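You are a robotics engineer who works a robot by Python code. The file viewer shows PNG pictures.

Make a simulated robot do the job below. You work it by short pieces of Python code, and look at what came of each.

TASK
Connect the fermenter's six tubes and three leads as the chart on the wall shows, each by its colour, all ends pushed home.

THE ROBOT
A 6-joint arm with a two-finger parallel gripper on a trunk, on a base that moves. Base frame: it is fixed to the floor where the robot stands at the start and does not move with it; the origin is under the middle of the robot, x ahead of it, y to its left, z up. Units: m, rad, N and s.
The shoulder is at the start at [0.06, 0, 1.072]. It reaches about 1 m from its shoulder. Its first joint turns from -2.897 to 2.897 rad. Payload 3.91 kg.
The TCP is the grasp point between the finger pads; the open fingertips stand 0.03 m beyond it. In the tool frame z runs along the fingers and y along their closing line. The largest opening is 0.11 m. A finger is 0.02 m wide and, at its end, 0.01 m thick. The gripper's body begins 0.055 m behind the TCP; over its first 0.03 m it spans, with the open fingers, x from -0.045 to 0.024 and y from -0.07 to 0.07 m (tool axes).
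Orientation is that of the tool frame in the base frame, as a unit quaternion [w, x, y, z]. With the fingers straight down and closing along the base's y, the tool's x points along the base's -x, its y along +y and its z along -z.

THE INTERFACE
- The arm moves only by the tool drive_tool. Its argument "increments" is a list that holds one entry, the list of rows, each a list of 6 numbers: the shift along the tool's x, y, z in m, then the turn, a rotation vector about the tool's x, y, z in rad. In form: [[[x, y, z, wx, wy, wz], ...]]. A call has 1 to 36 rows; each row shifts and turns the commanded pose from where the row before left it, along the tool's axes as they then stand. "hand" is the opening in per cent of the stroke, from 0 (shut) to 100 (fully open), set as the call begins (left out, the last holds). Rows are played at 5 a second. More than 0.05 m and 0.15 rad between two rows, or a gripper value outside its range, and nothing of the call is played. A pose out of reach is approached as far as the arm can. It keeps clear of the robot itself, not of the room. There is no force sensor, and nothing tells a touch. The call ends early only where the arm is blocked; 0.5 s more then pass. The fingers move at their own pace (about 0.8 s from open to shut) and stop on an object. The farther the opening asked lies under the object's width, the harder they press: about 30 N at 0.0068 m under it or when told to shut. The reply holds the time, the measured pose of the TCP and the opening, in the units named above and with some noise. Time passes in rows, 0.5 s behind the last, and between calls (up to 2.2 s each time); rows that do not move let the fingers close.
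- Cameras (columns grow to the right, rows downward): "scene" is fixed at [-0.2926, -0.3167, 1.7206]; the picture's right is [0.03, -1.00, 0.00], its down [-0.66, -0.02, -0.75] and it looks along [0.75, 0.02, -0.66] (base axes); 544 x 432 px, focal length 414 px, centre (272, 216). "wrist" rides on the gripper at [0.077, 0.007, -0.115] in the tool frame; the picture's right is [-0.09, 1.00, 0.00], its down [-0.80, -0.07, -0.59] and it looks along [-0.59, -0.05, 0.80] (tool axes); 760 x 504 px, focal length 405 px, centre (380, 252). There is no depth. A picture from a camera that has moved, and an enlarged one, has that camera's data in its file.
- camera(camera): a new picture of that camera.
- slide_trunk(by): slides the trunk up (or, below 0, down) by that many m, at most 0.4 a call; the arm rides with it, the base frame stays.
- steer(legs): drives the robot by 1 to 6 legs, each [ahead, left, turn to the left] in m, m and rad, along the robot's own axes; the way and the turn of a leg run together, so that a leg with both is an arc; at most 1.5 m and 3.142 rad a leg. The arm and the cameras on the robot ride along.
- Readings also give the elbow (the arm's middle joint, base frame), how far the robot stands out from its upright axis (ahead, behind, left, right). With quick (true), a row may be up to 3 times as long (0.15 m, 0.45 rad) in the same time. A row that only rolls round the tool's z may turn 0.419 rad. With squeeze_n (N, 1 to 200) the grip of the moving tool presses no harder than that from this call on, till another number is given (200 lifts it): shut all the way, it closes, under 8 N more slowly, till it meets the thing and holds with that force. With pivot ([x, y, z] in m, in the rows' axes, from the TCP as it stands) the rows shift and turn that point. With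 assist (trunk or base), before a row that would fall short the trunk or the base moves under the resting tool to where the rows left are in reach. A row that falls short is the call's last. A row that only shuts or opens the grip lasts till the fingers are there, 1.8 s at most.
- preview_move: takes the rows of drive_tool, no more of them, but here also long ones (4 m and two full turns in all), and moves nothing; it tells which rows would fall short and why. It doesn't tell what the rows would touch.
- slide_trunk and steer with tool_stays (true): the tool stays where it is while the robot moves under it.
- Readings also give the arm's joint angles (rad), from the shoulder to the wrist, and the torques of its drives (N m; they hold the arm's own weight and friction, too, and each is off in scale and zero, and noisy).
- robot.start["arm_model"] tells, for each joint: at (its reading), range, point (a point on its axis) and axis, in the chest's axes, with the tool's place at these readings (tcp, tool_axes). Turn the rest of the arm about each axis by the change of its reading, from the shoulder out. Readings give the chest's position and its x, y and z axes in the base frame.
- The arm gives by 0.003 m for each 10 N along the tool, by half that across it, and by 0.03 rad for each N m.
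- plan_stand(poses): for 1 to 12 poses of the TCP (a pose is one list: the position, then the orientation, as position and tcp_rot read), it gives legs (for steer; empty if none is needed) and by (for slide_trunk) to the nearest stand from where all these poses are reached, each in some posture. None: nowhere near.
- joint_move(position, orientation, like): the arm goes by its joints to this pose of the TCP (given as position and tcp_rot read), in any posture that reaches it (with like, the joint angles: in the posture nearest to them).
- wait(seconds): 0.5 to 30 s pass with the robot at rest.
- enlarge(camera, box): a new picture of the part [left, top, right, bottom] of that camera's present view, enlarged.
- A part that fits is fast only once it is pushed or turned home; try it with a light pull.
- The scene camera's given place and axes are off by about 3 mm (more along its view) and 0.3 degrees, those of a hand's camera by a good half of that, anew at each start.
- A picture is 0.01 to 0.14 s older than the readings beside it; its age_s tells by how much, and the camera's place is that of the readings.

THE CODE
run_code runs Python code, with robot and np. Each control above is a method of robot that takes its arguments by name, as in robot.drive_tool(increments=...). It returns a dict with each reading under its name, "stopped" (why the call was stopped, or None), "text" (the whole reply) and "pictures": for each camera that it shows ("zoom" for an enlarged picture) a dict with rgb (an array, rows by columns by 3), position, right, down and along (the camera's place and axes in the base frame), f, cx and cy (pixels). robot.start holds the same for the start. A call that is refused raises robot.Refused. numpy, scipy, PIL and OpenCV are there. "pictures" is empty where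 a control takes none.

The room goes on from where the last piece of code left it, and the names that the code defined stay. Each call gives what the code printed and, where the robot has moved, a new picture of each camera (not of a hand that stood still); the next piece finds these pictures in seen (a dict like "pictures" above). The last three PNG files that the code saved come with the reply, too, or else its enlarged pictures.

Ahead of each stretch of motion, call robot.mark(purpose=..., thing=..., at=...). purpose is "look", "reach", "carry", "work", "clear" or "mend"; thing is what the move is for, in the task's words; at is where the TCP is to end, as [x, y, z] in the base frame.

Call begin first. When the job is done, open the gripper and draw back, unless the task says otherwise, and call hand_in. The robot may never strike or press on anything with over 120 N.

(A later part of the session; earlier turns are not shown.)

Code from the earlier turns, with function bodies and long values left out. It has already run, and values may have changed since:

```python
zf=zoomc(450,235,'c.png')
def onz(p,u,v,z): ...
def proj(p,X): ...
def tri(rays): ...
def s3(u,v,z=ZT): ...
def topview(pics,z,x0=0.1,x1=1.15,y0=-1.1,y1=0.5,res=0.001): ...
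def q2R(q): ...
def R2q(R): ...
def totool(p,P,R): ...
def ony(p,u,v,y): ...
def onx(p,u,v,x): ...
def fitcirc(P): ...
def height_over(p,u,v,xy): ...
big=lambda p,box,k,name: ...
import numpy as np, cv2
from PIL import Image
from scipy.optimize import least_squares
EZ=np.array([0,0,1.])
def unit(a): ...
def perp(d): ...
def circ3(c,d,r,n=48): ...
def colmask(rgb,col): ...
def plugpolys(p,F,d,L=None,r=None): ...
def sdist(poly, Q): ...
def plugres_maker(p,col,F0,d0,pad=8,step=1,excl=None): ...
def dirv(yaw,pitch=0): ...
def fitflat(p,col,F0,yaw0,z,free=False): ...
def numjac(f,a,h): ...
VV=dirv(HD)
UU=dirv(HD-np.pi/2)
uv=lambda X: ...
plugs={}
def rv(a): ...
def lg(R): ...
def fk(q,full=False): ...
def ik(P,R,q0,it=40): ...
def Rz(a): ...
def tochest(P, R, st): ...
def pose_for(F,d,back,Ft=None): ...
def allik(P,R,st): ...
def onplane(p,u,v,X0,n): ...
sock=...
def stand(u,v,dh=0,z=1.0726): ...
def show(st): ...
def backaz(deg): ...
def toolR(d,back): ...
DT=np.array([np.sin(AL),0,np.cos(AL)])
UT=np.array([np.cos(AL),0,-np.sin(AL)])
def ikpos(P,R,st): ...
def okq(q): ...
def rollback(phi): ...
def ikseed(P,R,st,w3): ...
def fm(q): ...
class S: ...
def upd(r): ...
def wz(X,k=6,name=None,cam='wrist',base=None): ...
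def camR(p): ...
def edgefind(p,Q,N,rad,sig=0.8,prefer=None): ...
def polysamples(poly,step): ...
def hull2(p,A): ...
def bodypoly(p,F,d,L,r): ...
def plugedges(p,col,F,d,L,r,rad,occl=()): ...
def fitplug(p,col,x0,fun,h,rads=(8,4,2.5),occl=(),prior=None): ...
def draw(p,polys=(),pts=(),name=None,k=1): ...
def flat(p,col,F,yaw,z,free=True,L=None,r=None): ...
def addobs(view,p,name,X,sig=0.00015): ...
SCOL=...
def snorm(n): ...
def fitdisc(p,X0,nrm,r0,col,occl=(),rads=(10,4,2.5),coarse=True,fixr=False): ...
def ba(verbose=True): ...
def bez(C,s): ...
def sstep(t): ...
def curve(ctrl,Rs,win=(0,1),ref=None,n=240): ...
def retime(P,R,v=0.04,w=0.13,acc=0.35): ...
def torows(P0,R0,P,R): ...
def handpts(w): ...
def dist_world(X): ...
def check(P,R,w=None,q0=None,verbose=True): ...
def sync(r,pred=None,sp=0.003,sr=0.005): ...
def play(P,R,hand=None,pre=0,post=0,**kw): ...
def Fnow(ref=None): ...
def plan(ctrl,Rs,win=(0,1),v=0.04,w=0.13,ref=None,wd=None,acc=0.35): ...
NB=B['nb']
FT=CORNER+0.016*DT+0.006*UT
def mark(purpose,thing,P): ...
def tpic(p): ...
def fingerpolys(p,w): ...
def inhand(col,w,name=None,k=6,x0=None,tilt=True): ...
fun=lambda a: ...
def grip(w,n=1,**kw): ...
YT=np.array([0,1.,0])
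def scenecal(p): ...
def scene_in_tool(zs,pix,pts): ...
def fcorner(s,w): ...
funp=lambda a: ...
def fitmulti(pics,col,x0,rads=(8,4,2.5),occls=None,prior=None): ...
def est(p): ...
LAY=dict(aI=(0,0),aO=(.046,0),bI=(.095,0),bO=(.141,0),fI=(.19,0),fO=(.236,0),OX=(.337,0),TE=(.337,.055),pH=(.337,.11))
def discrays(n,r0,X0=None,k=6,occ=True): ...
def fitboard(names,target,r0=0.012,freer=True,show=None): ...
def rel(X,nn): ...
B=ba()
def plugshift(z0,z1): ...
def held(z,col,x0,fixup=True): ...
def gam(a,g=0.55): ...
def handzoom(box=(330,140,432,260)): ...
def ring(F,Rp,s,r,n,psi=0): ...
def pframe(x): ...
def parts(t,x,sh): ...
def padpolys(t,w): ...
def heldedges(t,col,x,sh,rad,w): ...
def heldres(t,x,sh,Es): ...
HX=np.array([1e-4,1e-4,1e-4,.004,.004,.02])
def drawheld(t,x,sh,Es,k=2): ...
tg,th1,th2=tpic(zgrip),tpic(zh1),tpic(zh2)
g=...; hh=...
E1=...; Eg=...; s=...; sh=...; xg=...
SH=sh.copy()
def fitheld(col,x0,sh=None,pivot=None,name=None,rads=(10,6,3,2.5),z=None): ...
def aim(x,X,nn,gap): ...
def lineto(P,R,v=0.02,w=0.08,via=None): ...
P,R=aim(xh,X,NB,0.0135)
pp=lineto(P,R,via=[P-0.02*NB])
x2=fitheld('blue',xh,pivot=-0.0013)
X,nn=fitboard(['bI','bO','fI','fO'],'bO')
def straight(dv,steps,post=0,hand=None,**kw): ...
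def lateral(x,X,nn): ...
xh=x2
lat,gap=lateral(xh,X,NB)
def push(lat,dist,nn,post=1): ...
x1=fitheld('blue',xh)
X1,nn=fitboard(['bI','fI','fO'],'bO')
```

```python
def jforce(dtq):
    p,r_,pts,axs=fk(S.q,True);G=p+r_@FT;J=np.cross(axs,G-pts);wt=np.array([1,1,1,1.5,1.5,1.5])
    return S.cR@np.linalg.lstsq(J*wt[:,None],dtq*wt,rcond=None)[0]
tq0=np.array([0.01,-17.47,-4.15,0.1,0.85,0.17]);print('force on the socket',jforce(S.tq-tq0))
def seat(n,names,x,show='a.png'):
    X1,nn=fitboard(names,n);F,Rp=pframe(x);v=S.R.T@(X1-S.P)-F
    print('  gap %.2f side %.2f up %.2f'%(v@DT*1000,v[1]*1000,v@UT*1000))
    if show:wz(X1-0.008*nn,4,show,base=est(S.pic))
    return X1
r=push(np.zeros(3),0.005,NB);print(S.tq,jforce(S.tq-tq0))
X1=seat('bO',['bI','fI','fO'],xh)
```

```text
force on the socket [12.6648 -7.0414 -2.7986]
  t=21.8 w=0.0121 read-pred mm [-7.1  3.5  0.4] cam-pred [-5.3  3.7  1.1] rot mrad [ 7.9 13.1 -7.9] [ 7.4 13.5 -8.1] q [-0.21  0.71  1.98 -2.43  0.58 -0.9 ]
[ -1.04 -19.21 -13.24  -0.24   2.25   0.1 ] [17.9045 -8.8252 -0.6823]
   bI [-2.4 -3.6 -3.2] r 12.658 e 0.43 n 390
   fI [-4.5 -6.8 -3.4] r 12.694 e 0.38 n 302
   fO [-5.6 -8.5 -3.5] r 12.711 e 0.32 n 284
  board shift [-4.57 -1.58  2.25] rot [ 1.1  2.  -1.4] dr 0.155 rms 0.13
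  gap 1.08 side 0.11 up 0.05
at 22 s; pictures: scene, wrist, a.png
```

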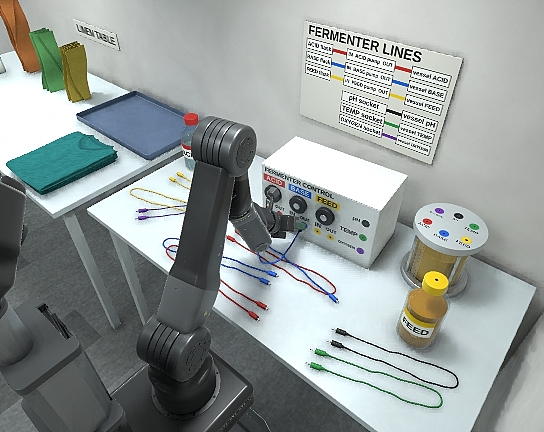

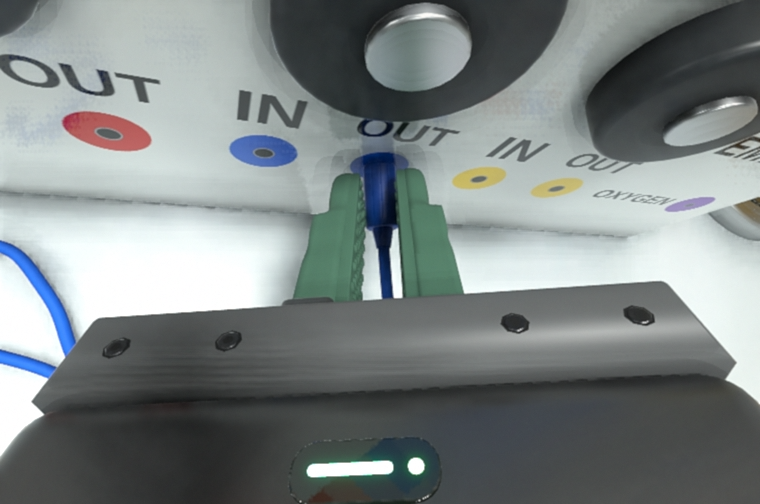

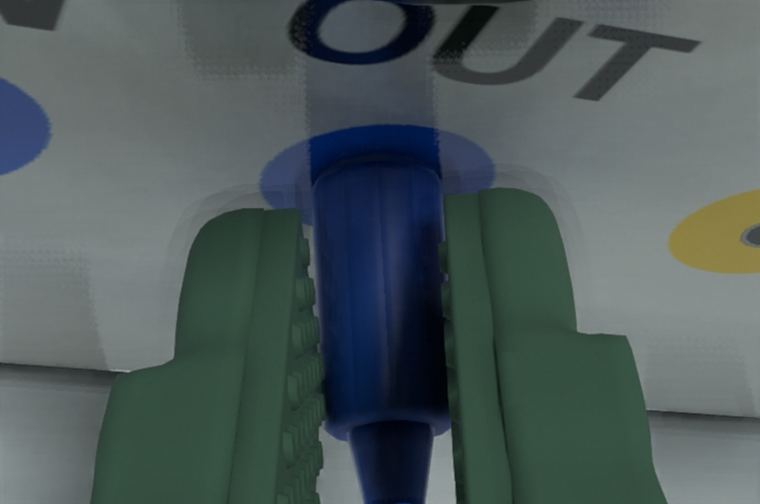

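```python
r=push(np.zeros(3),0.005,NB);print(S.tq,jforce(S.tq-tq0))
X1=seat('bO',['bI','fI','fO'],xh,None)
z=wz(X1-0.006*NB,6,None,base=est(S.pic));t=tpic(z)
Image.fromarray(draw(dict(rgb=gam(z['rgb'])),[parts(t,xh,SH)[0]])).save('a.png')
```

```text
t=22.5 w=0.0126 read-pred mm [-0.4  0.7  0.1] cam-pred [-0.2  1.1 -0.2] rot mrad [-1.8 -1.6  0. ] [-1.  -2.3  1.5] q [-0.21  0.72  1.96 -2.42  0.58 -0.91]
[ -0.77 -17.39 -12.69  -0.45   1.93   0.17] [18.9374 -9.8594 -3.9219]
   bI [-2.3 -3.5 -2.9] r 12.662 e 0.57 n 388
   fI [-4.3 -6.5 -3.2] r 12.688 e 0.45 n 301
   fO [-5.3 -8.  -3.3] r 12.696 e 0.38 n 284
  board shift [-4.26 -1.66  2.2 ] rot [ 3.   2.1 -0.7] dr 0.161 rms 0.14
  gap -3.24 side 0.30 up -0.40
at 23 s; pictures: scene, wrist, a.png
```

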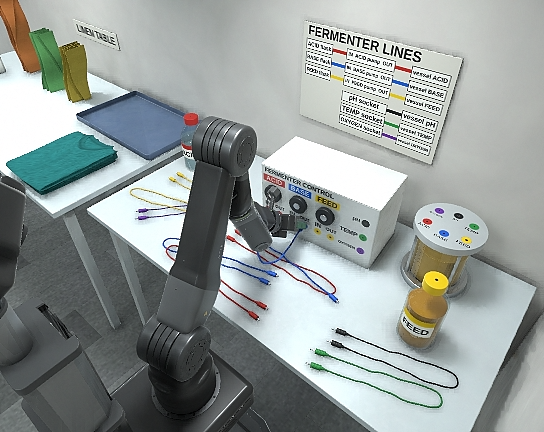

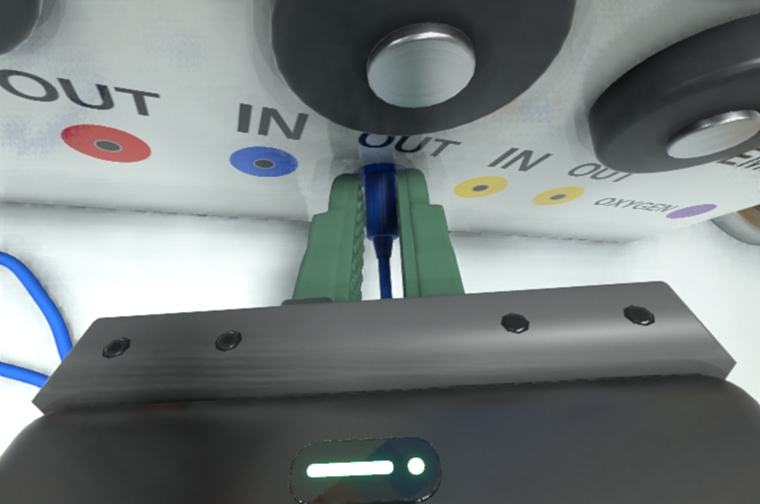

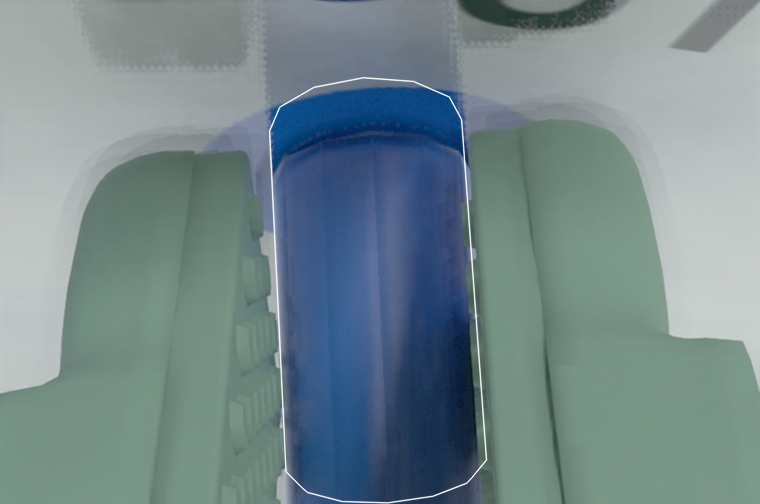

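```python
r=straight(-NB*0.0125,[1,1,1],post=1);print(S.tq,jforce(S.tq-tq0))
X1=seat('bO',['bI','fI','fO'],xh,None)
z=wz(X1-0.006*NB,6,None,base=est(S.pic));t=tpic(z)
Image.fromarray(draw(dict(rgb=gam(z['rgb'])),[])).save('a.png')
```

```text
t=23.4 w=0.0122 read-pred mm [10.7 -6.6  1. ] cam-pred [ 9.3 -7.2 -1. ] rot mrad [ -9.8 -16.4   6.3] [ -9.1 -17.5   8.9] q [-0.2   0.72  1.98 -2.48  0.59 -0.86]
[ -0.26 -16.84  -2.59   0.15   0.42   0.16] [-2.3834  1.9016 -0.5425]
   bI [-2.2 -3.4 -1.7] r 12.560 e 0.44 n 391
   fI [-4.1 -6.2 -2.2] r 12.631 e 0.35 n 303
   fO [-5.1 -7.7 -2.5] r 12.661 e 0.35 n 286
  board shift [-4.06 -1.7   2.68] rot [ 1.3  0.9 -2.6] dr 0.152 rms 0.13
  gap -3.15 side 0.21 up -0.47
at 23 s; pictures: scene, wrist, a.png
```

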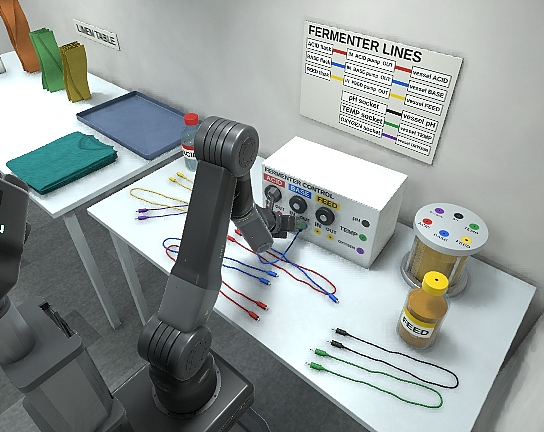

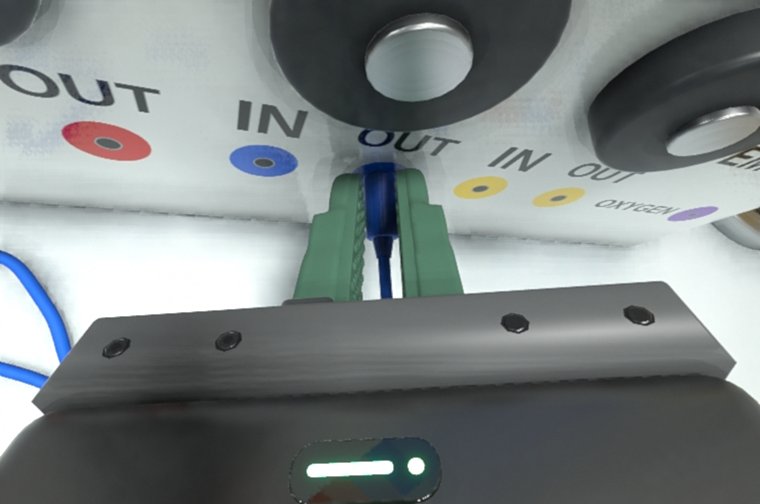

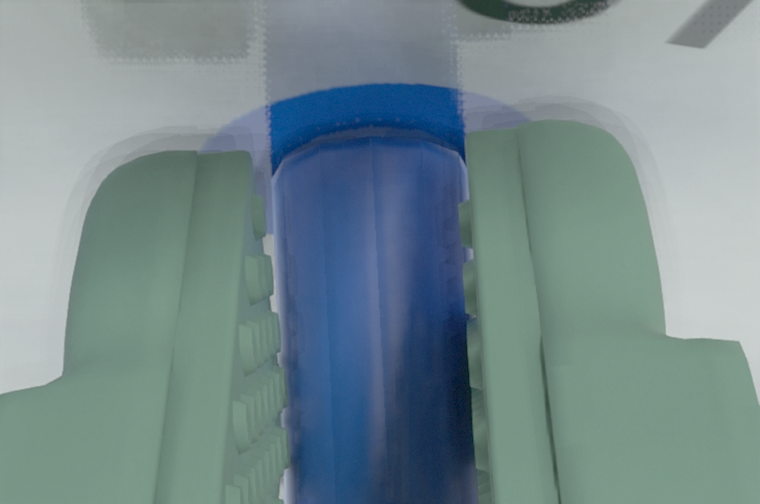

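```python
def gapfig(z,X,nn,gaps=(0,),roll=0.05,r0=0.01215,k=2):
    p=est(z);a=unit(S.R@YT-nn*(nn@(S.R@YT)));Rp=np.stack([nn,a,np.cross(nn,a)*np.sign(np.cross(nn,a)@(S.R@UT))],1)
    pol=[proj(p,circ3(X,nn,r0,72))]+[proj(p,ring(X-g*nn,Rp,0,SH[0],12,roll)) for g in gaps]
    u,v=proj(p,X).astype(int)
    im=draw(dict(rgb=gam(z['rgb'])),pol,(),None,k);im0=draw(dict(rgb=gam(z['rgb'])),(),(),None,k)
    sl=(slice(max(0,(v-110)*k),(v+60)*k),slice(max(0,(u-190)*k),(u+190)*k));return np.vstack([im[sl],im0[sl]])
Image.fromarray(gapfig(z,X1,NB,(0,0.001,0.002),k=3)).save('a.png')
```

```text
at 23 s; pictures: a.png
```

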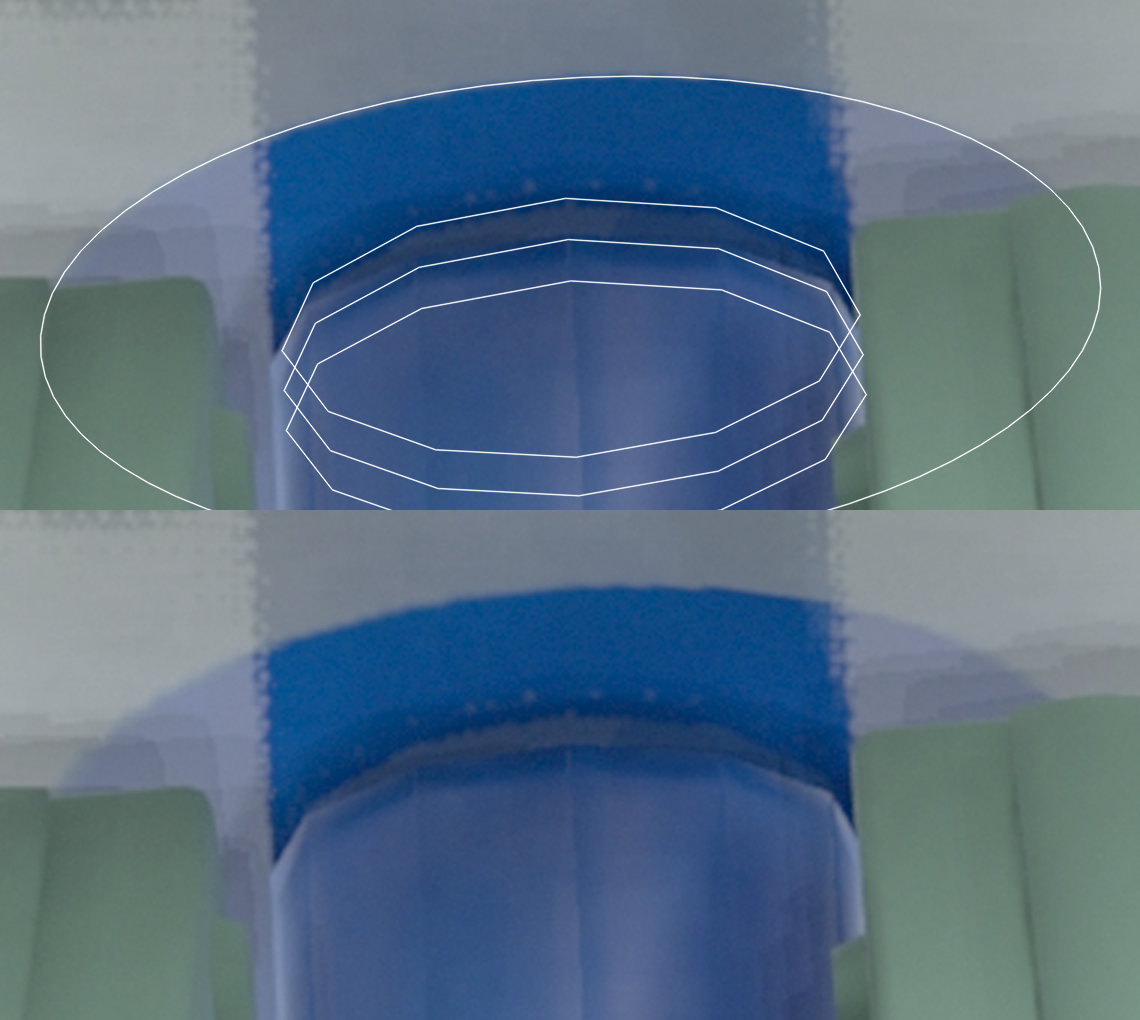

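```python
ZP=0.7684;ZT=0.762;PL=0.0251;PR=0.00655
for l in LAY:sock[l]=sock[l]+np.array([-0.0035,-0.0014,0.002])
def findplug(n,F=None,yaw=None,name=None):
    pl=plugs[n];F=pl['F'] if F is None else np.array(F);yaw=pl['yaw'] if yaw is None else yaw
    z=scenecal(wz(F-0.012*dirv(yaw),6,None,'scene'))
    x,e0=fitflat(z,pl['col'],F,yaw,ZP);fun=lambda a:(np.array([a[0],a[1],ZP]),dirv(a[2]),PL,PR)
    x,e,E=fitplug(z,pl['col'],x[:3],fun,[1e-4,1e-4,.005],(4,2.5))
    print(n,'moved',((x[:2]-pl['F'][:2])*1000).round(1),round(np.degrees(x[2]-pl['yaw']),1),'uv',uv(x),'yaw %.1f'%np.degrees(x[2]),'fit %.2f %.2f'%(e0,e))
    pl['F']=fun(x)[0];pl['yaw']=x[2]
    if name:draw(z,[bodypoly(z,*fun(x))],(),name)
    return pl
pl=findplug('bB2',name='a.png')
Rg=toolR(dirv(pl['yaw']),EZ);Fg=pl['F']+0.035*EZ;F0=Fnow();zt=S.R[:,2]
pp=plan([F0-0.09*zt,F0-0.13*NB+0.10*EZ+0.03*UU,Fg+0.09*EZ-0.03*VV,Fg],[Rg],(0.2,0.9),v=0.035,wd=0.028)
```

```text
bB2 moved [13.8 12. ] -0.2 uv [0.1004 0.6317] yaw -139.5 fit 0.10 0.18
rows 20 q end [-0.21  0.85  1.77 -0.94  1.22 -0.51] margins [2.37 1.21 0.47 0.41 0.74 2.08] min|J6| 0.60 max step 0.19
  near: {'table': (35, 19, 'fing'), 'unit': (12, 0, 'fing'), 'pumps': (14, 1, 'fing')}
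at 23 s; pictures: scene, wrist, a.png
```

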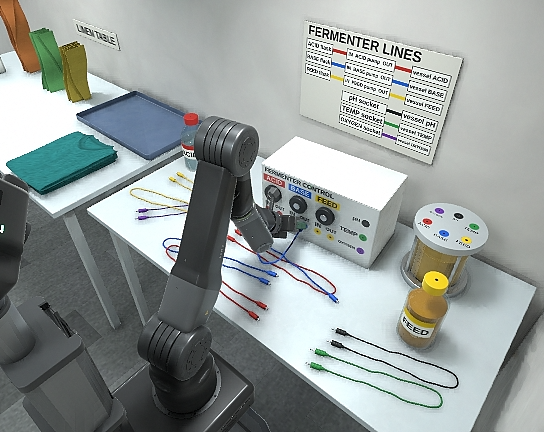

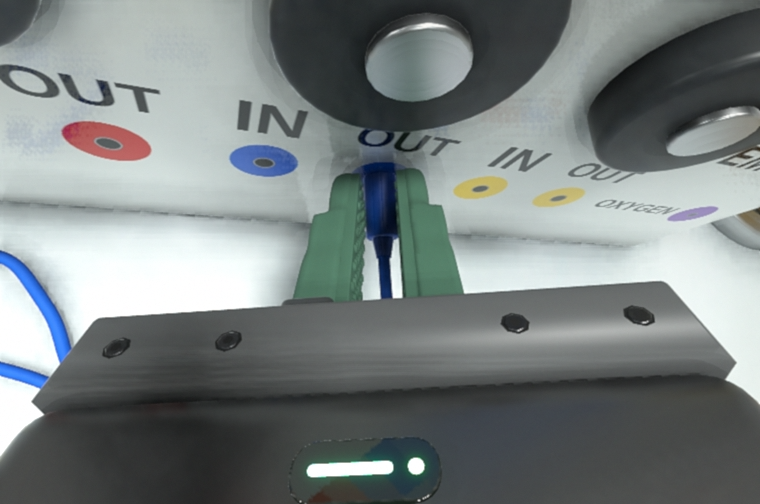

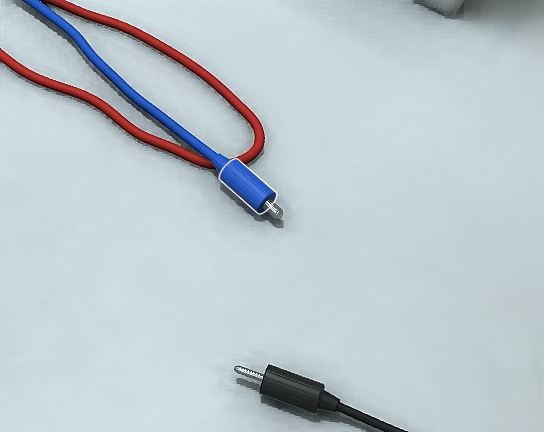

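```python
def letgo(thing,back=0.04,w=0.028,dirn=None):
    dv=(-S.R[:,2] if dirn is None else unit(dirn))*back;mark('clear',thing,S.P+dv)
    c=np.cumsum([1,2,2.5]);c=c/c[-1];P=S.P+np.outer(c,dv)
    return play(P,np.array([S.R]*3),hand=w,pre=1)
r=letgo('blue tube')
z=wz(sock['bO']-0.015*NB,3,'a.png',base=est(S.pic))
F0=Fnow()
pp=plan([F0-0.05*zt+0.02*EZ,F0-0.09*NB+0.07*EZ+0.05*UU,Fg+0.08*EZ-0.02*VV,Fg],[Rg],(0.05,0.9),v=0.035)
mark('reach','blue tube',pl['F']-Rg@FT);r=play(*pp)
def lookplug(n,name=None,rads=(25,12,6,3)):
    pl=plugs[n];z=wz(pl['F']-0.012*dirv(pl['yaw']),5,base=est(S.pic));p=est(z);oc=padpolys(tpic(z),S.w)+fingerpolys(z,S.w)[2:]
    fun=lambda a:(np.array([a[0],a[1],ZP]),dirv(a[2]),PL,PR)
    x,e,E=fitplug(p,pl['col'],[*pl['F'][:2],pl['yaw']],fun,[1e-4,1e-4,.005],rads,oc)
    x2,e2,_=fitplug(p,pl['col'],[*x,PL,PR],lambda a:(np.array([a[0],a[1],ZP]),dirv(a[2]),a[3],a[4]),[1e-4,1e-4,.005,1e-4,1e-4],(3,),oc)
    print(n,'wrist-scene',((x[:2]-pl['F'][:2])*1000).round(1),round(np.degrees(x[2]-pl['yaw']),1),'fit %.2f n %d'%(e,len(E)),'L,r',(x2[3:]*1000).round(2))
    if name:draw(p,[bodypoly(p,*fun(x))],(),name)
    return fun(x)[0],x[2]
Fg,yg=lookplug('bB2','b.png')
```

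```text
t=25.1 w=0.0281 read-pred mm [-1.6  2.9 -0.8] cam-pred [-1.7  2.3 -0.8] rot mrad [-0.4  0.5 -1.3] [-1.1  1.4 -0.2] q [-0.24  0.63  2.07 -2.41  0.61 -0.89]
rows 18 q end [-0.21  0.85  1.77 -0.94  1.22 -0.5 ] margins [2.32 1.21 0.53 0.49 0.73 2.03] min|J6| 0.60 max step 0.20
  near: {'table': (35, 17, 'fing'), 'unit': (44, 0, 'fing'), 'pumps': (26, 0, 'fing')}
  t=29.2 w=0.0281 read-pred mm [-1.5 -1.9 -0.1] cam-pred [-2.6  0.5 -1.7] rot mrad [ 4.2  0.4 -4.4] [ 3.2  0.3 -1.7] q [-0.2   0.85  1.78 -0.94  1.22 -0.51]
bB2 wrist-scene [ 0.4 -2.2] 1.5 fit 0.87 n 224 L,r [25.02  6.69]
at 29 s; pictures: scene, wrist, a.png, b.png
```

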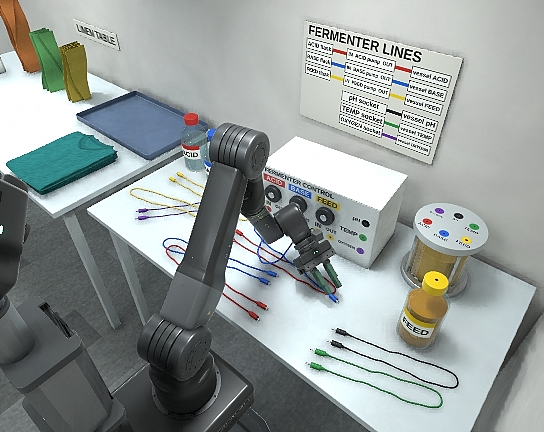

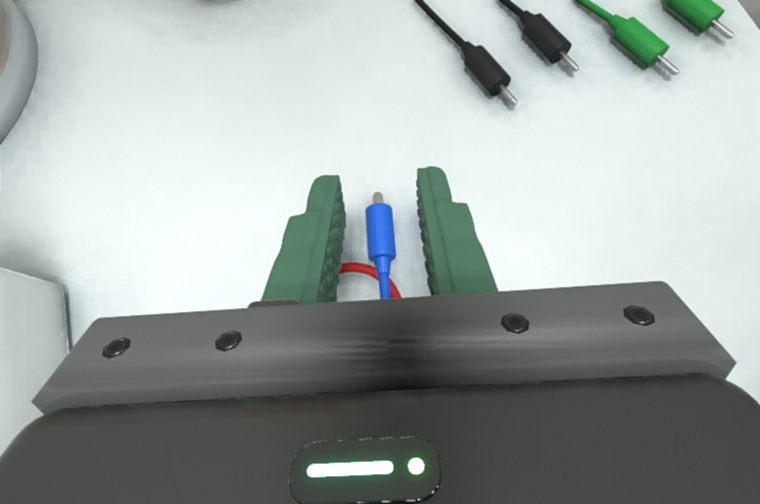

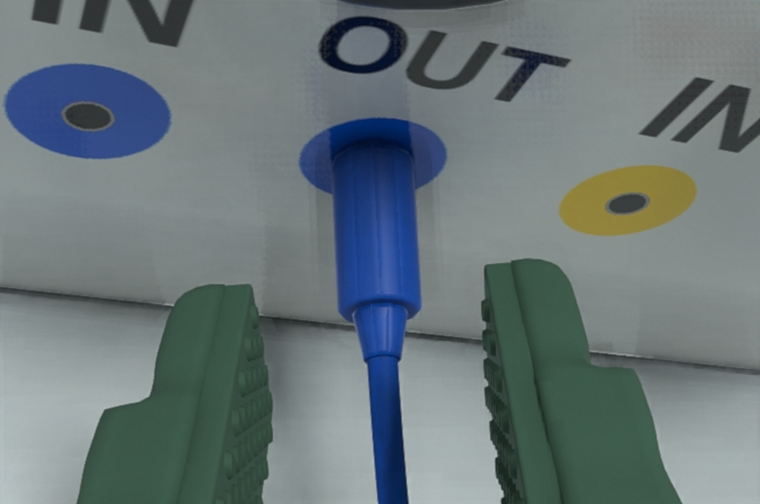

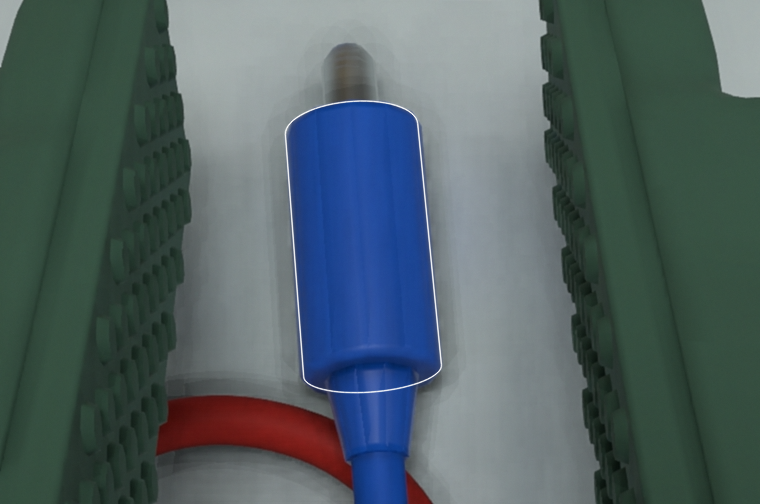

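```python
def descend(Fg,yaw,thing,dz=0.0,ahead=0.0):
    Rg=toolR(dirv(yaw),EZ);Fg=np.array(Fg)+dz*EZ+ahead*dirv(yaw);mark('reach',thing,Fg-Rg@FT)
    pp=plan([Fg+0.015*EZ,Fg],[Rg],(0,0.6),v=0.022);r=play(*pp);S.zpre=handzoom((318,128,442,258));S.Fpre=Fnow()
    print('  down at',Fnow(),'tq',S.tq)
r_=descend(Fg,pl['yaw']+np.radians(0.5),'blue tube')
x0=fitheld('blue',np.zeros(6),z=S.zpre);ima=S.him
r=grip(0);xg=fitheld('blue',x0*[1,0,1,0,1,1]);Image.fromarray(np.hstack([ima,S.him])).save('a.png')
```

```text
rows 4 q end [-0.2   0.93  1.78 -0.97  1.17 -0.44] margins [2.66 1.13 0.87 1.89 0.8  2.51] min|J6| 1.17 max step 0.03
  near: {'table': (0, 3, 'fing'), 'pumps': (38, 3, 'palm')}
  t=30.3 w=0.0281 read-pred mm [1.1 0.6 0.9] cam-pred [0.  0.1 0.3] rot mrad [3.3 1.1 4.2] [3.3 2.2 1.4] q [-0.2   0.92  1.77 -0.97  1.17 -0.45]
  down at [ 0.4309 -0.4753  0.7687] tq [  0.32 -20.25  -3.37  -0.6    0.77   0.19]
  held: ahead 0.25 side 0.40 up -0.68 yaw -4 pitch -18 roll 175 | tip up -0.85 pivot up -0.31 res 0.43
  t=31.1 w=0.0118 read-pred mm [1.3 0.7 0.4] cam-pred [ 0.2  0.2 -0.2] rot mrad [1.5 2.2 2.9] [2.7 2.3 0.6] q [-0.2   0.92  1.77 -0.97  1.17 -0.45]
  held: ahead 0.68 side 0.11 up 0.70 yaw 3 pitch -33 roll 27 | tip up 0.39 pivot up 1.40 res 0.21
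at 31 s; pictures: scene, wrist, a.png
```

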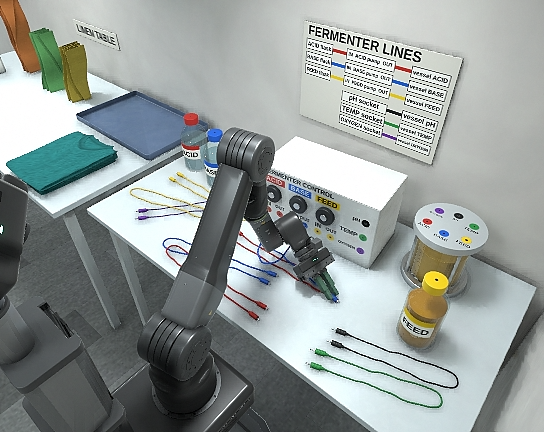

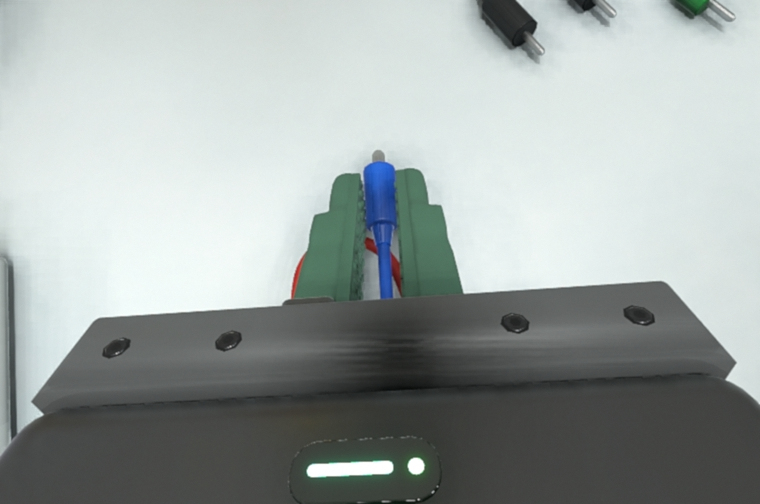

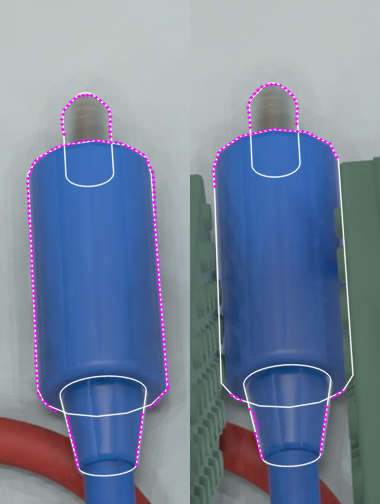

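```python
for l in('vA','vB','vF','vO','vP','vT'):sock[l]=B['X'][l].copy()
print(sock['vB'])
Rv=toolR(-EZ,backaz(-60));Fv=sock['vB']+0.05*EZ;F0=Fnow()
pp=plan([F0+0.14*EZ,F0+0.33*EZ+0.05*UU+0.05*VV,Fv+0.09*EZ-0.05*VV-0.03*UU,Fv],[Rv],(0.12,0.9),v=0.035)
```

```text
[ 0.513  -0.7458  0.9594]
rows 20 q end [ 0.51  0.85  0.61  0.53  1.37 -1.06] margins [2.35 1.16 0.57 1.9  0.56 1.91] min|J6| 1.19 max step 0.11
  near: {'table': (13, 0, 'fing'), 'unit': (32, 5, 'body'), 'pumps': (31, 3, 'body')}
at 31 s; pictures: scene, wrist
```

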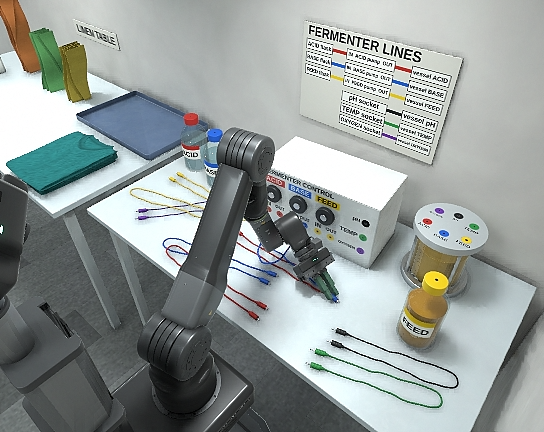

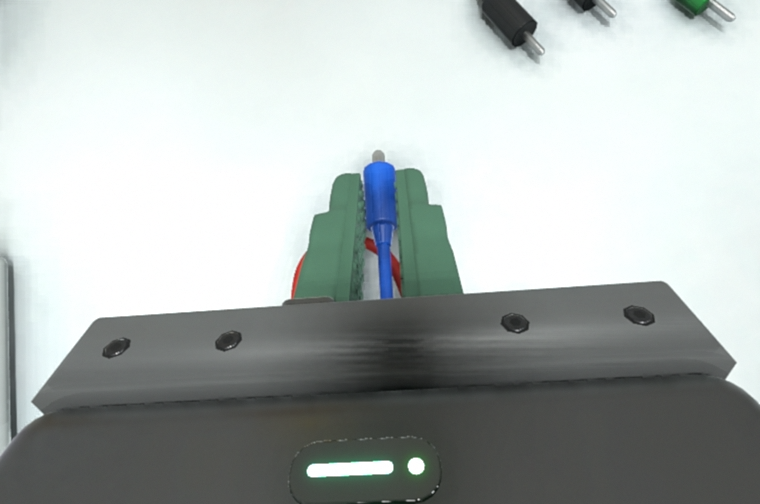

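```python
mark('carry','blue tube',sock['vB']-Rv@FT);r=play(*pp)
xh=fitheld('blue',xg,name='a.png');FH=pframe(xh)[0]
zs=wz(Fnow()-0.05*UU,2.5,'b.png','scene')
```

```text
t=36.1 w=0.0118 read-pred mm [1.3 0.2 1.3] cam-pred [-0.   1.4  1.6] rot mrad [-3.5  1.9  3.7] [-2.7 -0.2  1.9] q [ 0.51  0.85  0.6   0.52  1.37 -1.05]
  held: ahead 0.57 side 0.09 up 1.13 yaw -2 pitch -18 roll 35 | tip up 0.96 pivot up 1.51 res 0.12
at 36 s; pictures: scene, wrist, a.png, b.png
```

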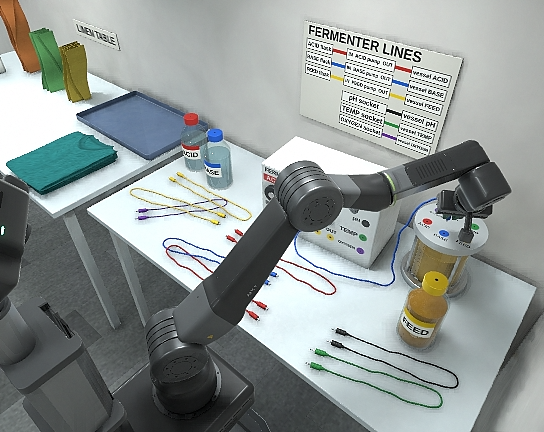

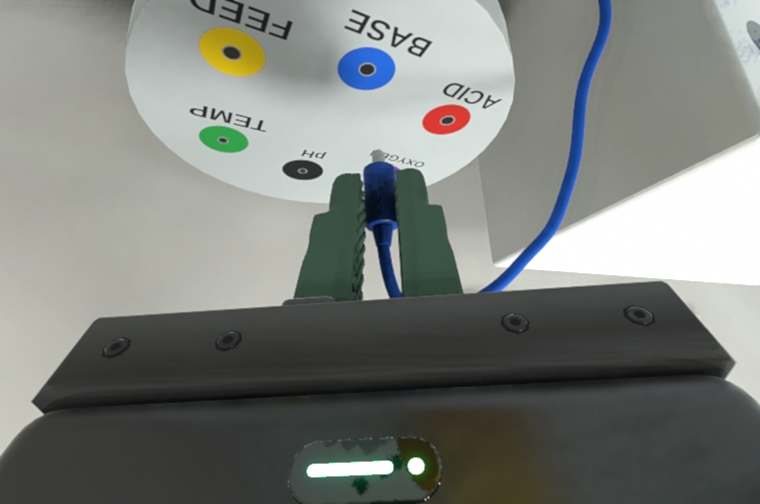

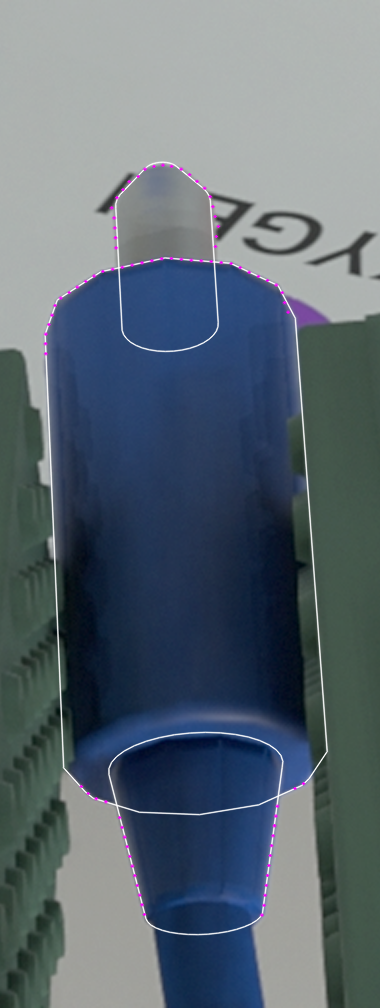

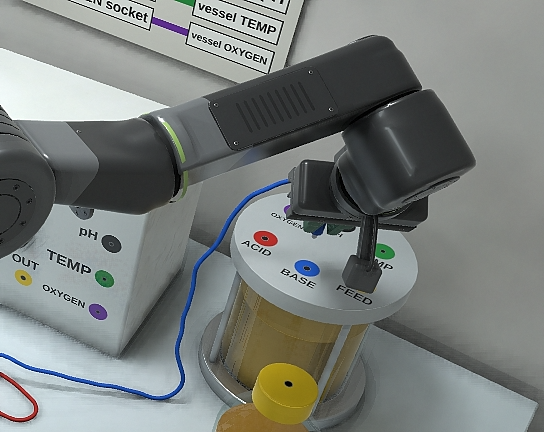

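```python
def add_discs(view,ds,sig=0.0003):
    for d in ds:addobs(view,d['z'],d['n'],d['z']['position']+camR(d['z'])@camR(d['p']).T@(d['C']-d['p']['position']),sig)
X,nn=fitboard(['vA','vB','vF','vT','vP'],'vB',r0=0.013);rel(X,nn);add_discs('w5',S.ds)
B=ba()
for l in('vA','vB','vF','vO','vP','vT'):print(l,B['X'][l]);sock[l]=B['X'][l].copy()
print([np.linalg.norm(B['X'][a]-B['X'][b]).round(5) for a,b in(('aI','fO'),('vA','vF'),('vO','vT'),('vB','vP'))])
X,nn=fitboard(['vA','vB','vF','vT','vP'],'vB',r0=0.01315);rel(X,nn);print(X)
for n in('vA','vO'):
    C,r_,e,E=fitdisc(scenecal(zf),sock[n],-EZ,0.013,SCOL[n]);print('scene r',r_)
```

```text
vA [-1.  -1.8  0. ] r 13.045 e 0.19 n 301
   vB [-1.7 -2.1  0. ] r 12.997 e 0.25 n 383
   vF [-1.9 -2.6  0. ] r 13.032 e 0.21 n 434
   vT [-1.1 -3.3  0. ] r 13.007 e 0.22 n 295
   vP [-0.4 -3.1  0. ] r 13.001 e 0.16 n 238
  board shift [-3.21 -1.76  1.45] rot [-2.  -3.  -0.9] dr -0.167 rms 0.14
  socket from plug front: ahead 49.39 side -2.95 up 2.23 mm; normal side 1.7 up -3.6 mrad
mount [-0.2097  0.159   0.0966  2.8796  2.886   1.3288] [0.8126 0.7629 1.18   1.4782 1.1373 1.2643]
plug z 0.7673763566324698 0.0012083512196275127 row z 0.8254090000512662 lid z 0.961270495248635 0.0015294848954066497 rms 0.30788492774141185
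scene [-0.0076  2.957  -3.2426 -1.1127 -2.3419  3.4322]
w1 [-0.4439  0.9    -1.083   0.2868  1.0929 -0.1372]
w2 [ 0.6627 -0.2852  0.8866 -0.3365  0.2778 -0.9537]
w0 [-0.6973 -0.0816 -0.5749 -0.1068 -1.3889  0.3135]
w3 [ 0.3068 -0.2332 -0.1629  0.1684  0.6085  2.8431]
w4 [-0.546  -0.0626  0.5957  0.2645 -0.0082 -1.0111]
w5 [ 0.6099 -0.1043  0.3507  0.3759  0.019  -0.047 ]
vA [ 0.5559 -0.7135  0.9613]
vB [ 0.5096 -0.7456  0.9613]
vF [ 0.4859 -0.7966  0.9613]
vO [ 0.6019 -0.7586  0.9613]
vP [ 0.5814 -0.806   0.9613]
vT [ 0.5383 -0.8341  0.9613]
[np.float64(0.23593), np.float64(0.10866), np.float64(0.09873), np.float64(0.09375)]
   vA [-0.3 -1.9  0. ] r 12.864 e 0.19 n 301
   vB [-0.3 -1.9  0. ] r 12.819 e 0.24 n 383
   vF [-0.2 -1.8  0. ] r 12.851 e 0.21 n 434
   vT [-0. -2.  0.] r 12.826 e 0.21 n 295
   vP [ 0.1 -2.   0. ] r 12.820 e 0.17 n 238
  board shift [-0.16 -1.9  -0.13] rot [-2.3 -2.  -0.4] dr -0.337 rms 0.20
  socket from plug front: ahead 49.10 side -2.93 up 2.55 mm; normal side 1.2 up -2.7 mrad
[ 0.5095 -0.7475  0.9611]
scene r 0.012801279085929639
scene r 0.012732637800653063
at 36 s; pictures: 177_zoom.png, 178_zoom.png, 179_zoom.png
```

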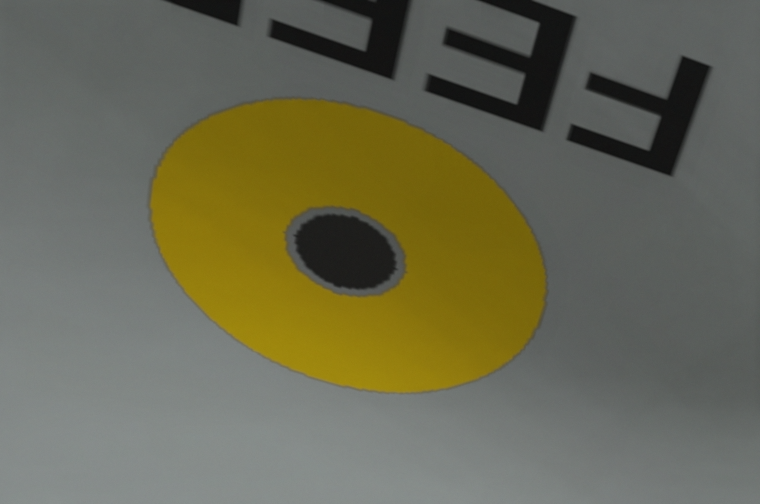

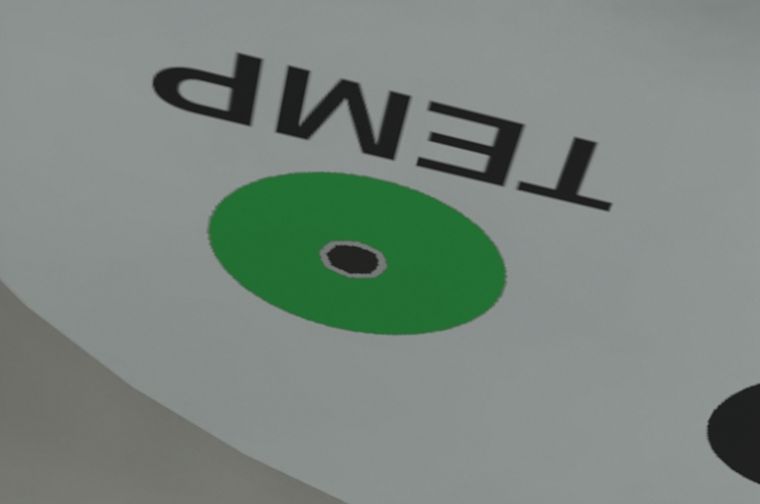

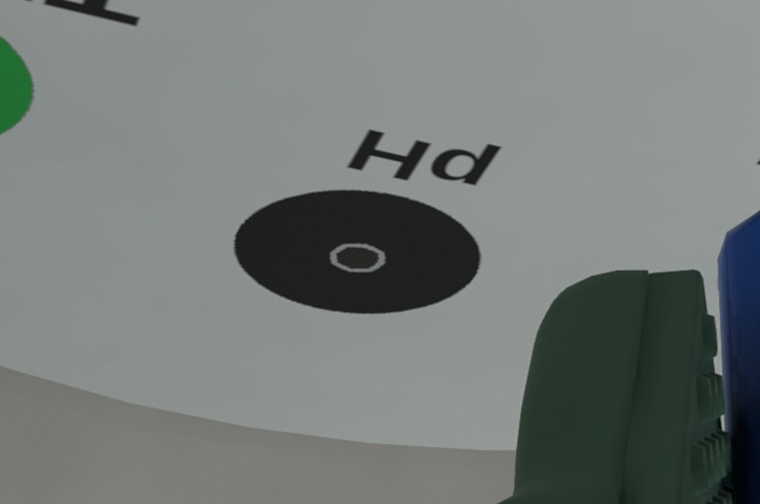

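```python
for l in('vA','vB','vF','vO','vP','vT'):sock[l]=sock[l]+[-0.0001,-0.0019,-0.0001]
R0D=lambda n:0.01282 if n[0]=='v' else 0.01215
import io,contextlib
_fb=fitboard
def fitboard(names,target,r0=None,quiet=True):
    buf=io.StringIO()
    with contextlib.redirect_stdout(buf):out=_fb(names,target,r0 or R0D(target))
    L=buf.getvalue().splitlines();print(L[-1] if quiet else '\n'.join(L));return out
def standoff(n,names,col,x,gap,sh=None,name='a.png',X=None):
    nn=snorm(n)
    if X is None:X,_=fitboard(names,n)
    P,R=aim(x,X,nn,gap);pp=lineto(P,R,via=[P-0.02*nn]);play(*pp)
    return measure(n,names,col,x,sh,name)
def measure(n,names,col,x,sh=None,name='a.png'):
    global FH
    nn=snorm(n);x=fitheld(col,x,sh,rads=(6,3,2.5));FH=pframe(x)[0];X,_=fitboard(names,n)
    lat,gap=lateral(x,X,nn);d=S.R@pframe(x)[1][:,0];lt=S.R.T@lat
    print('  tip off: side %.2f up %.2f  gap %.2f  tilt %.0f mrad'%(lt[1]*1000,lt@UT*1000,gap*1000,np.linalg.norm(np.cross(d,nn))*1000),'tq',S.tq);S.tq0=S.tq.copy()
    z=wz(X-0.012*nn,4,None,base=est(S.pic))
    Image.fromarray(np.hstack([draw(dict(rgb=gam(z['rgb'],0.7)),[proj(est(z),circ3(X,nn,R0D(n),60))])[:,130:630],S.him])).save(name)
    return x,X,lat,gap
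xh,X,lat,gap=standoff('vB',['vA','vB','vF','vT'],'blue',xh,0.0135,X=X)
```

```text
rows 4 q end [ 0.51  0.87  0.66  0.52  1.32 -1.09] margins [2.36 1.19 0.58 2.34 0.65 1.91] min|J6| 1.32 max step 0.02
  near: {'vessel': (19, 3, 'fing')}
  t=37.5 w=0.0118 read-pred mm [-0.  -0.8 -0.6] cam-pred [-1.8 -0.4 -0.9] rot mrad [ 3.  -7.7  0.2] [ 3.2 -7.8 -0.2] q [ 0.51  0.87  0.65  0.53  1.32 -1.09]
  held: ahead 0.69 side 0.09 up 1.06 yaw -1 pitch -2 roll 35 | tip up 1.04 pivot up 1.09 res 0.20
  board shift [ 0.07 -0.11  0.14] rot [-3.   2.  -0.4] dr 0.000 rms 0.10
  tip off: side 0.25 up -0.56  gap 12.85  tilt 14 mrad tq [  0.1  -26.76 -10.18  -0.24  -0.28   0.1 ]
at 37 s; pictures: scene, wrist, a.png
```

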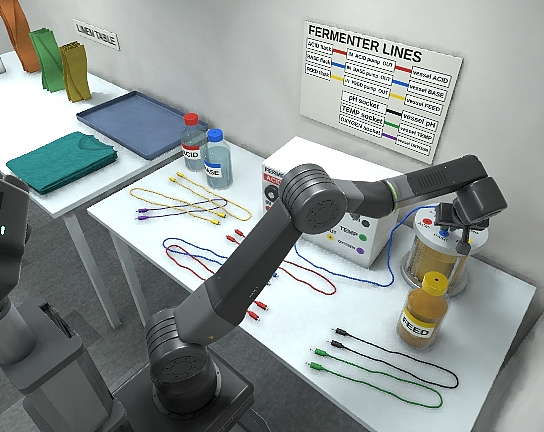

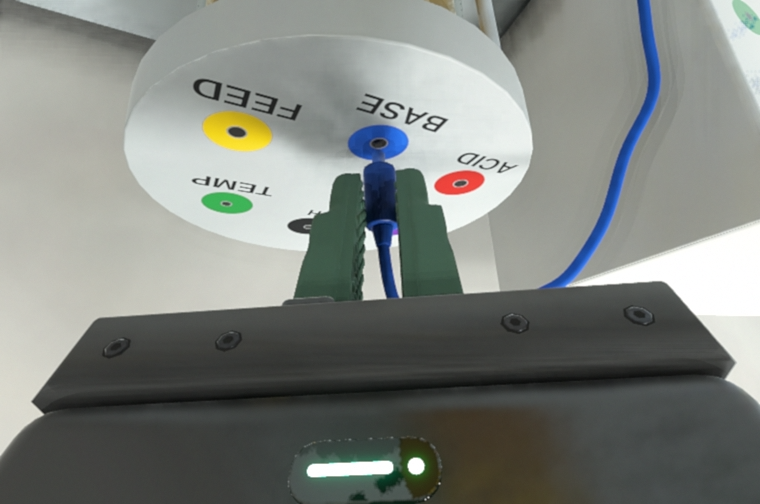

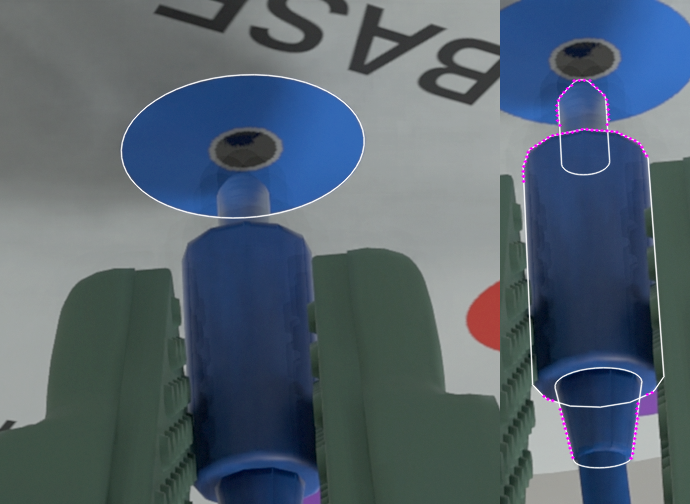

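```python
def push(lat,dist,nn,post=1):
    if np.linalg.norm(lat)>0.0003:
        n=int(np.ceil((dist-0.001)/0.004));s=np.r_[0.001,0.001+np.arange(1,n+1)/n*(dist-0.001)]
    else:
        n=int(np.ceil(dist/0.004));s=np.arange(1,n+1)/n*dist
    return play(S.P+lat+np.outer(s,nn),np.array([S.R]*len(s)),post=post)
def seat(n,names,x,name='a.png'):
    nn=snorm(n);X1,_=fitboard(names,n);F,Rp=pframe(x);v=S.R.T@(X1-S.P)-F;f=jforce(S.tq-S.tq0)
    print('  unslipped gap %.2f side %.2f up %.2f | force along %.1f'%(v@DT*1000,v[1]*1000,v@UT*1000,f@nn),f.round(1))
    z=wz(X1-0.006*nn,6,None,base=est(S.pic));im=gapfig(z,X1,nn,(0.0005,),x[5],R0D(n),k=2)
    if name:Image.fromarray(im).save(name)
    return im
mark('work','blue tube',S.P-EZ*gap)
r=push(lat,gap+0.008,-EZ);im=seat('vB',['vA','vF','vT'],xh)
```

```text
t=39.0 w=0.0117 read-pred mm [-1.1  0.4  8.7] cam-pred [-1.9  0.9  8.6] rot mrad [ -6.1 -10.5   4.1] [ -6.6 -11.1   3. ] q [ 0.51  0.88  0.68  0.54  1.29 -1.12]
  board shift [-0.19 -0.17  0.33] rot [-1.1 -1.1  0.6] dr -0.008 rms 0.10
  unslipped gap 0.65 side -0.37 up -0.81 | force along 15.3 [  1.2  -1.1 -15.3]
at 39 s; pictures: scene, wrist, a.png
```

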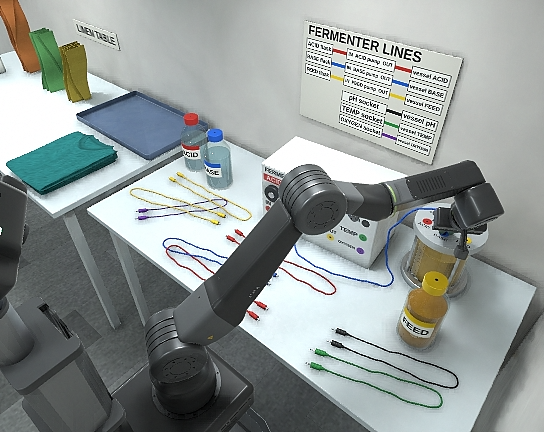

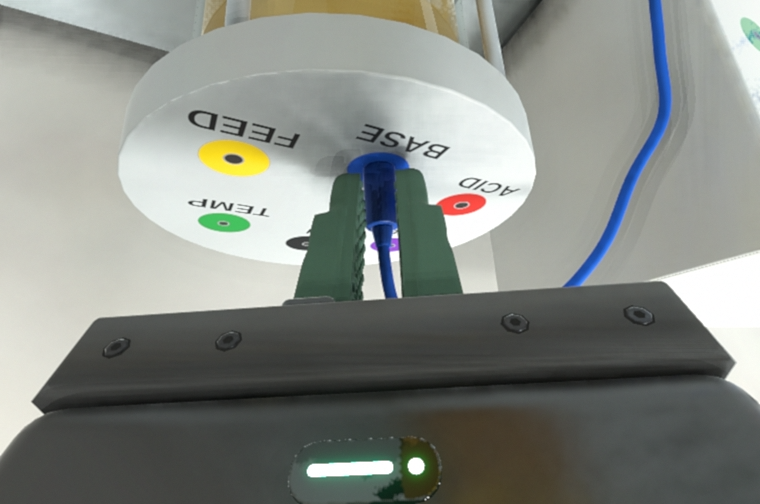

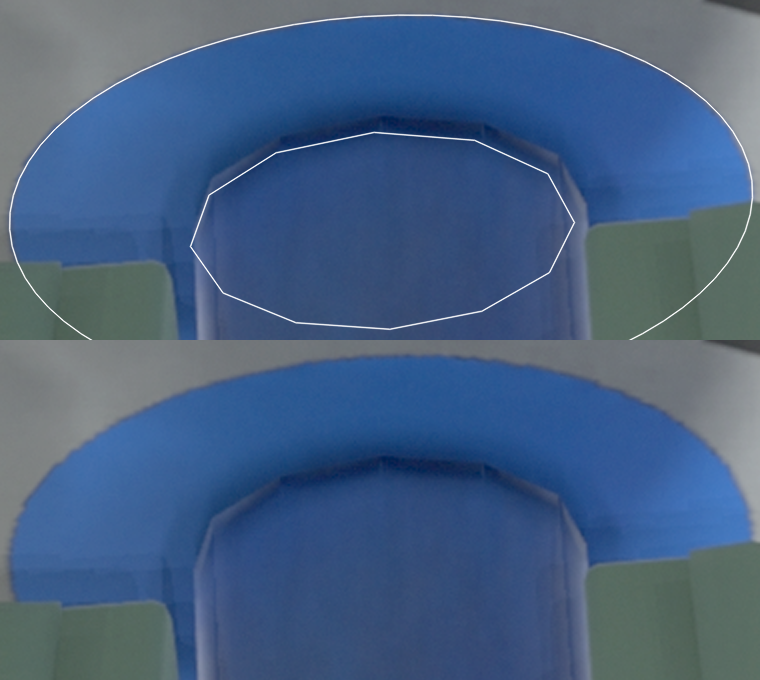

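```python
r=straight(EZ*0.0118,[1,1,1],post=1);im=seat('vB',['vA','vF','vT'],xh)
pl=findplug('yA1');pl=findplug('yA2');pl=findplug('rB1');pl=findplug('rB2');pl=findplug('yB1');pl=findplug('yB2')
zs=wz(plugs['yA1']['F']+0.03*UU,2.5,'b.png','scene')
```

```text
t=39.9 w=0.0117 read-pred mm [  1.    0.  -10.8] cam-pred [  0.1   0.2 -12.5] rot mrad [14.1 15.8  0.3] [12.4 15.3  0.7] q [ 0.51  0.88  0.66  0.52  1.31 -1.1 ]
  board shift [-0.28  0.46  0.01] rot [-1.  -3.8  0.4] dr -0.007 rms 0.10
  unslipped gap 0.76 side -0.33 up -0.74 | force along -4.0 [ 3.3 -2.1  4. ]
yA1 moved [-0.4  0. ] -1.0 uv [-0.3983  0.6818] yaw -120.2 fit 0.06 0.28
yA2 moved [-0.8 -0.2] -0.4 uv [-0.3893  0.643 ] yaw -115.4 fit 0.07 0.21
rB1 moved [-1.1 -0.3] 0.9 uv [-0.3164  0.6557] yaw 47.0 fit 0.09 0.10
rB2 moved [-1.2 -0.7] 0.3 uv [-0.3173  0.6163] yaw 53.7 fit 0.09 0.11
yB1 moved [0.6 0.4] 0.4 uv [-0.7225  0.7442] yaw 52.4 fit 0.07 0.09
yB2 moved [0.5 0.3] 0.4 uv [-0.7215  0.7042] yaw 52.9 fit 0.07 0.08
at 40 s; pictures: scene, wrist, a.png, b.png
```

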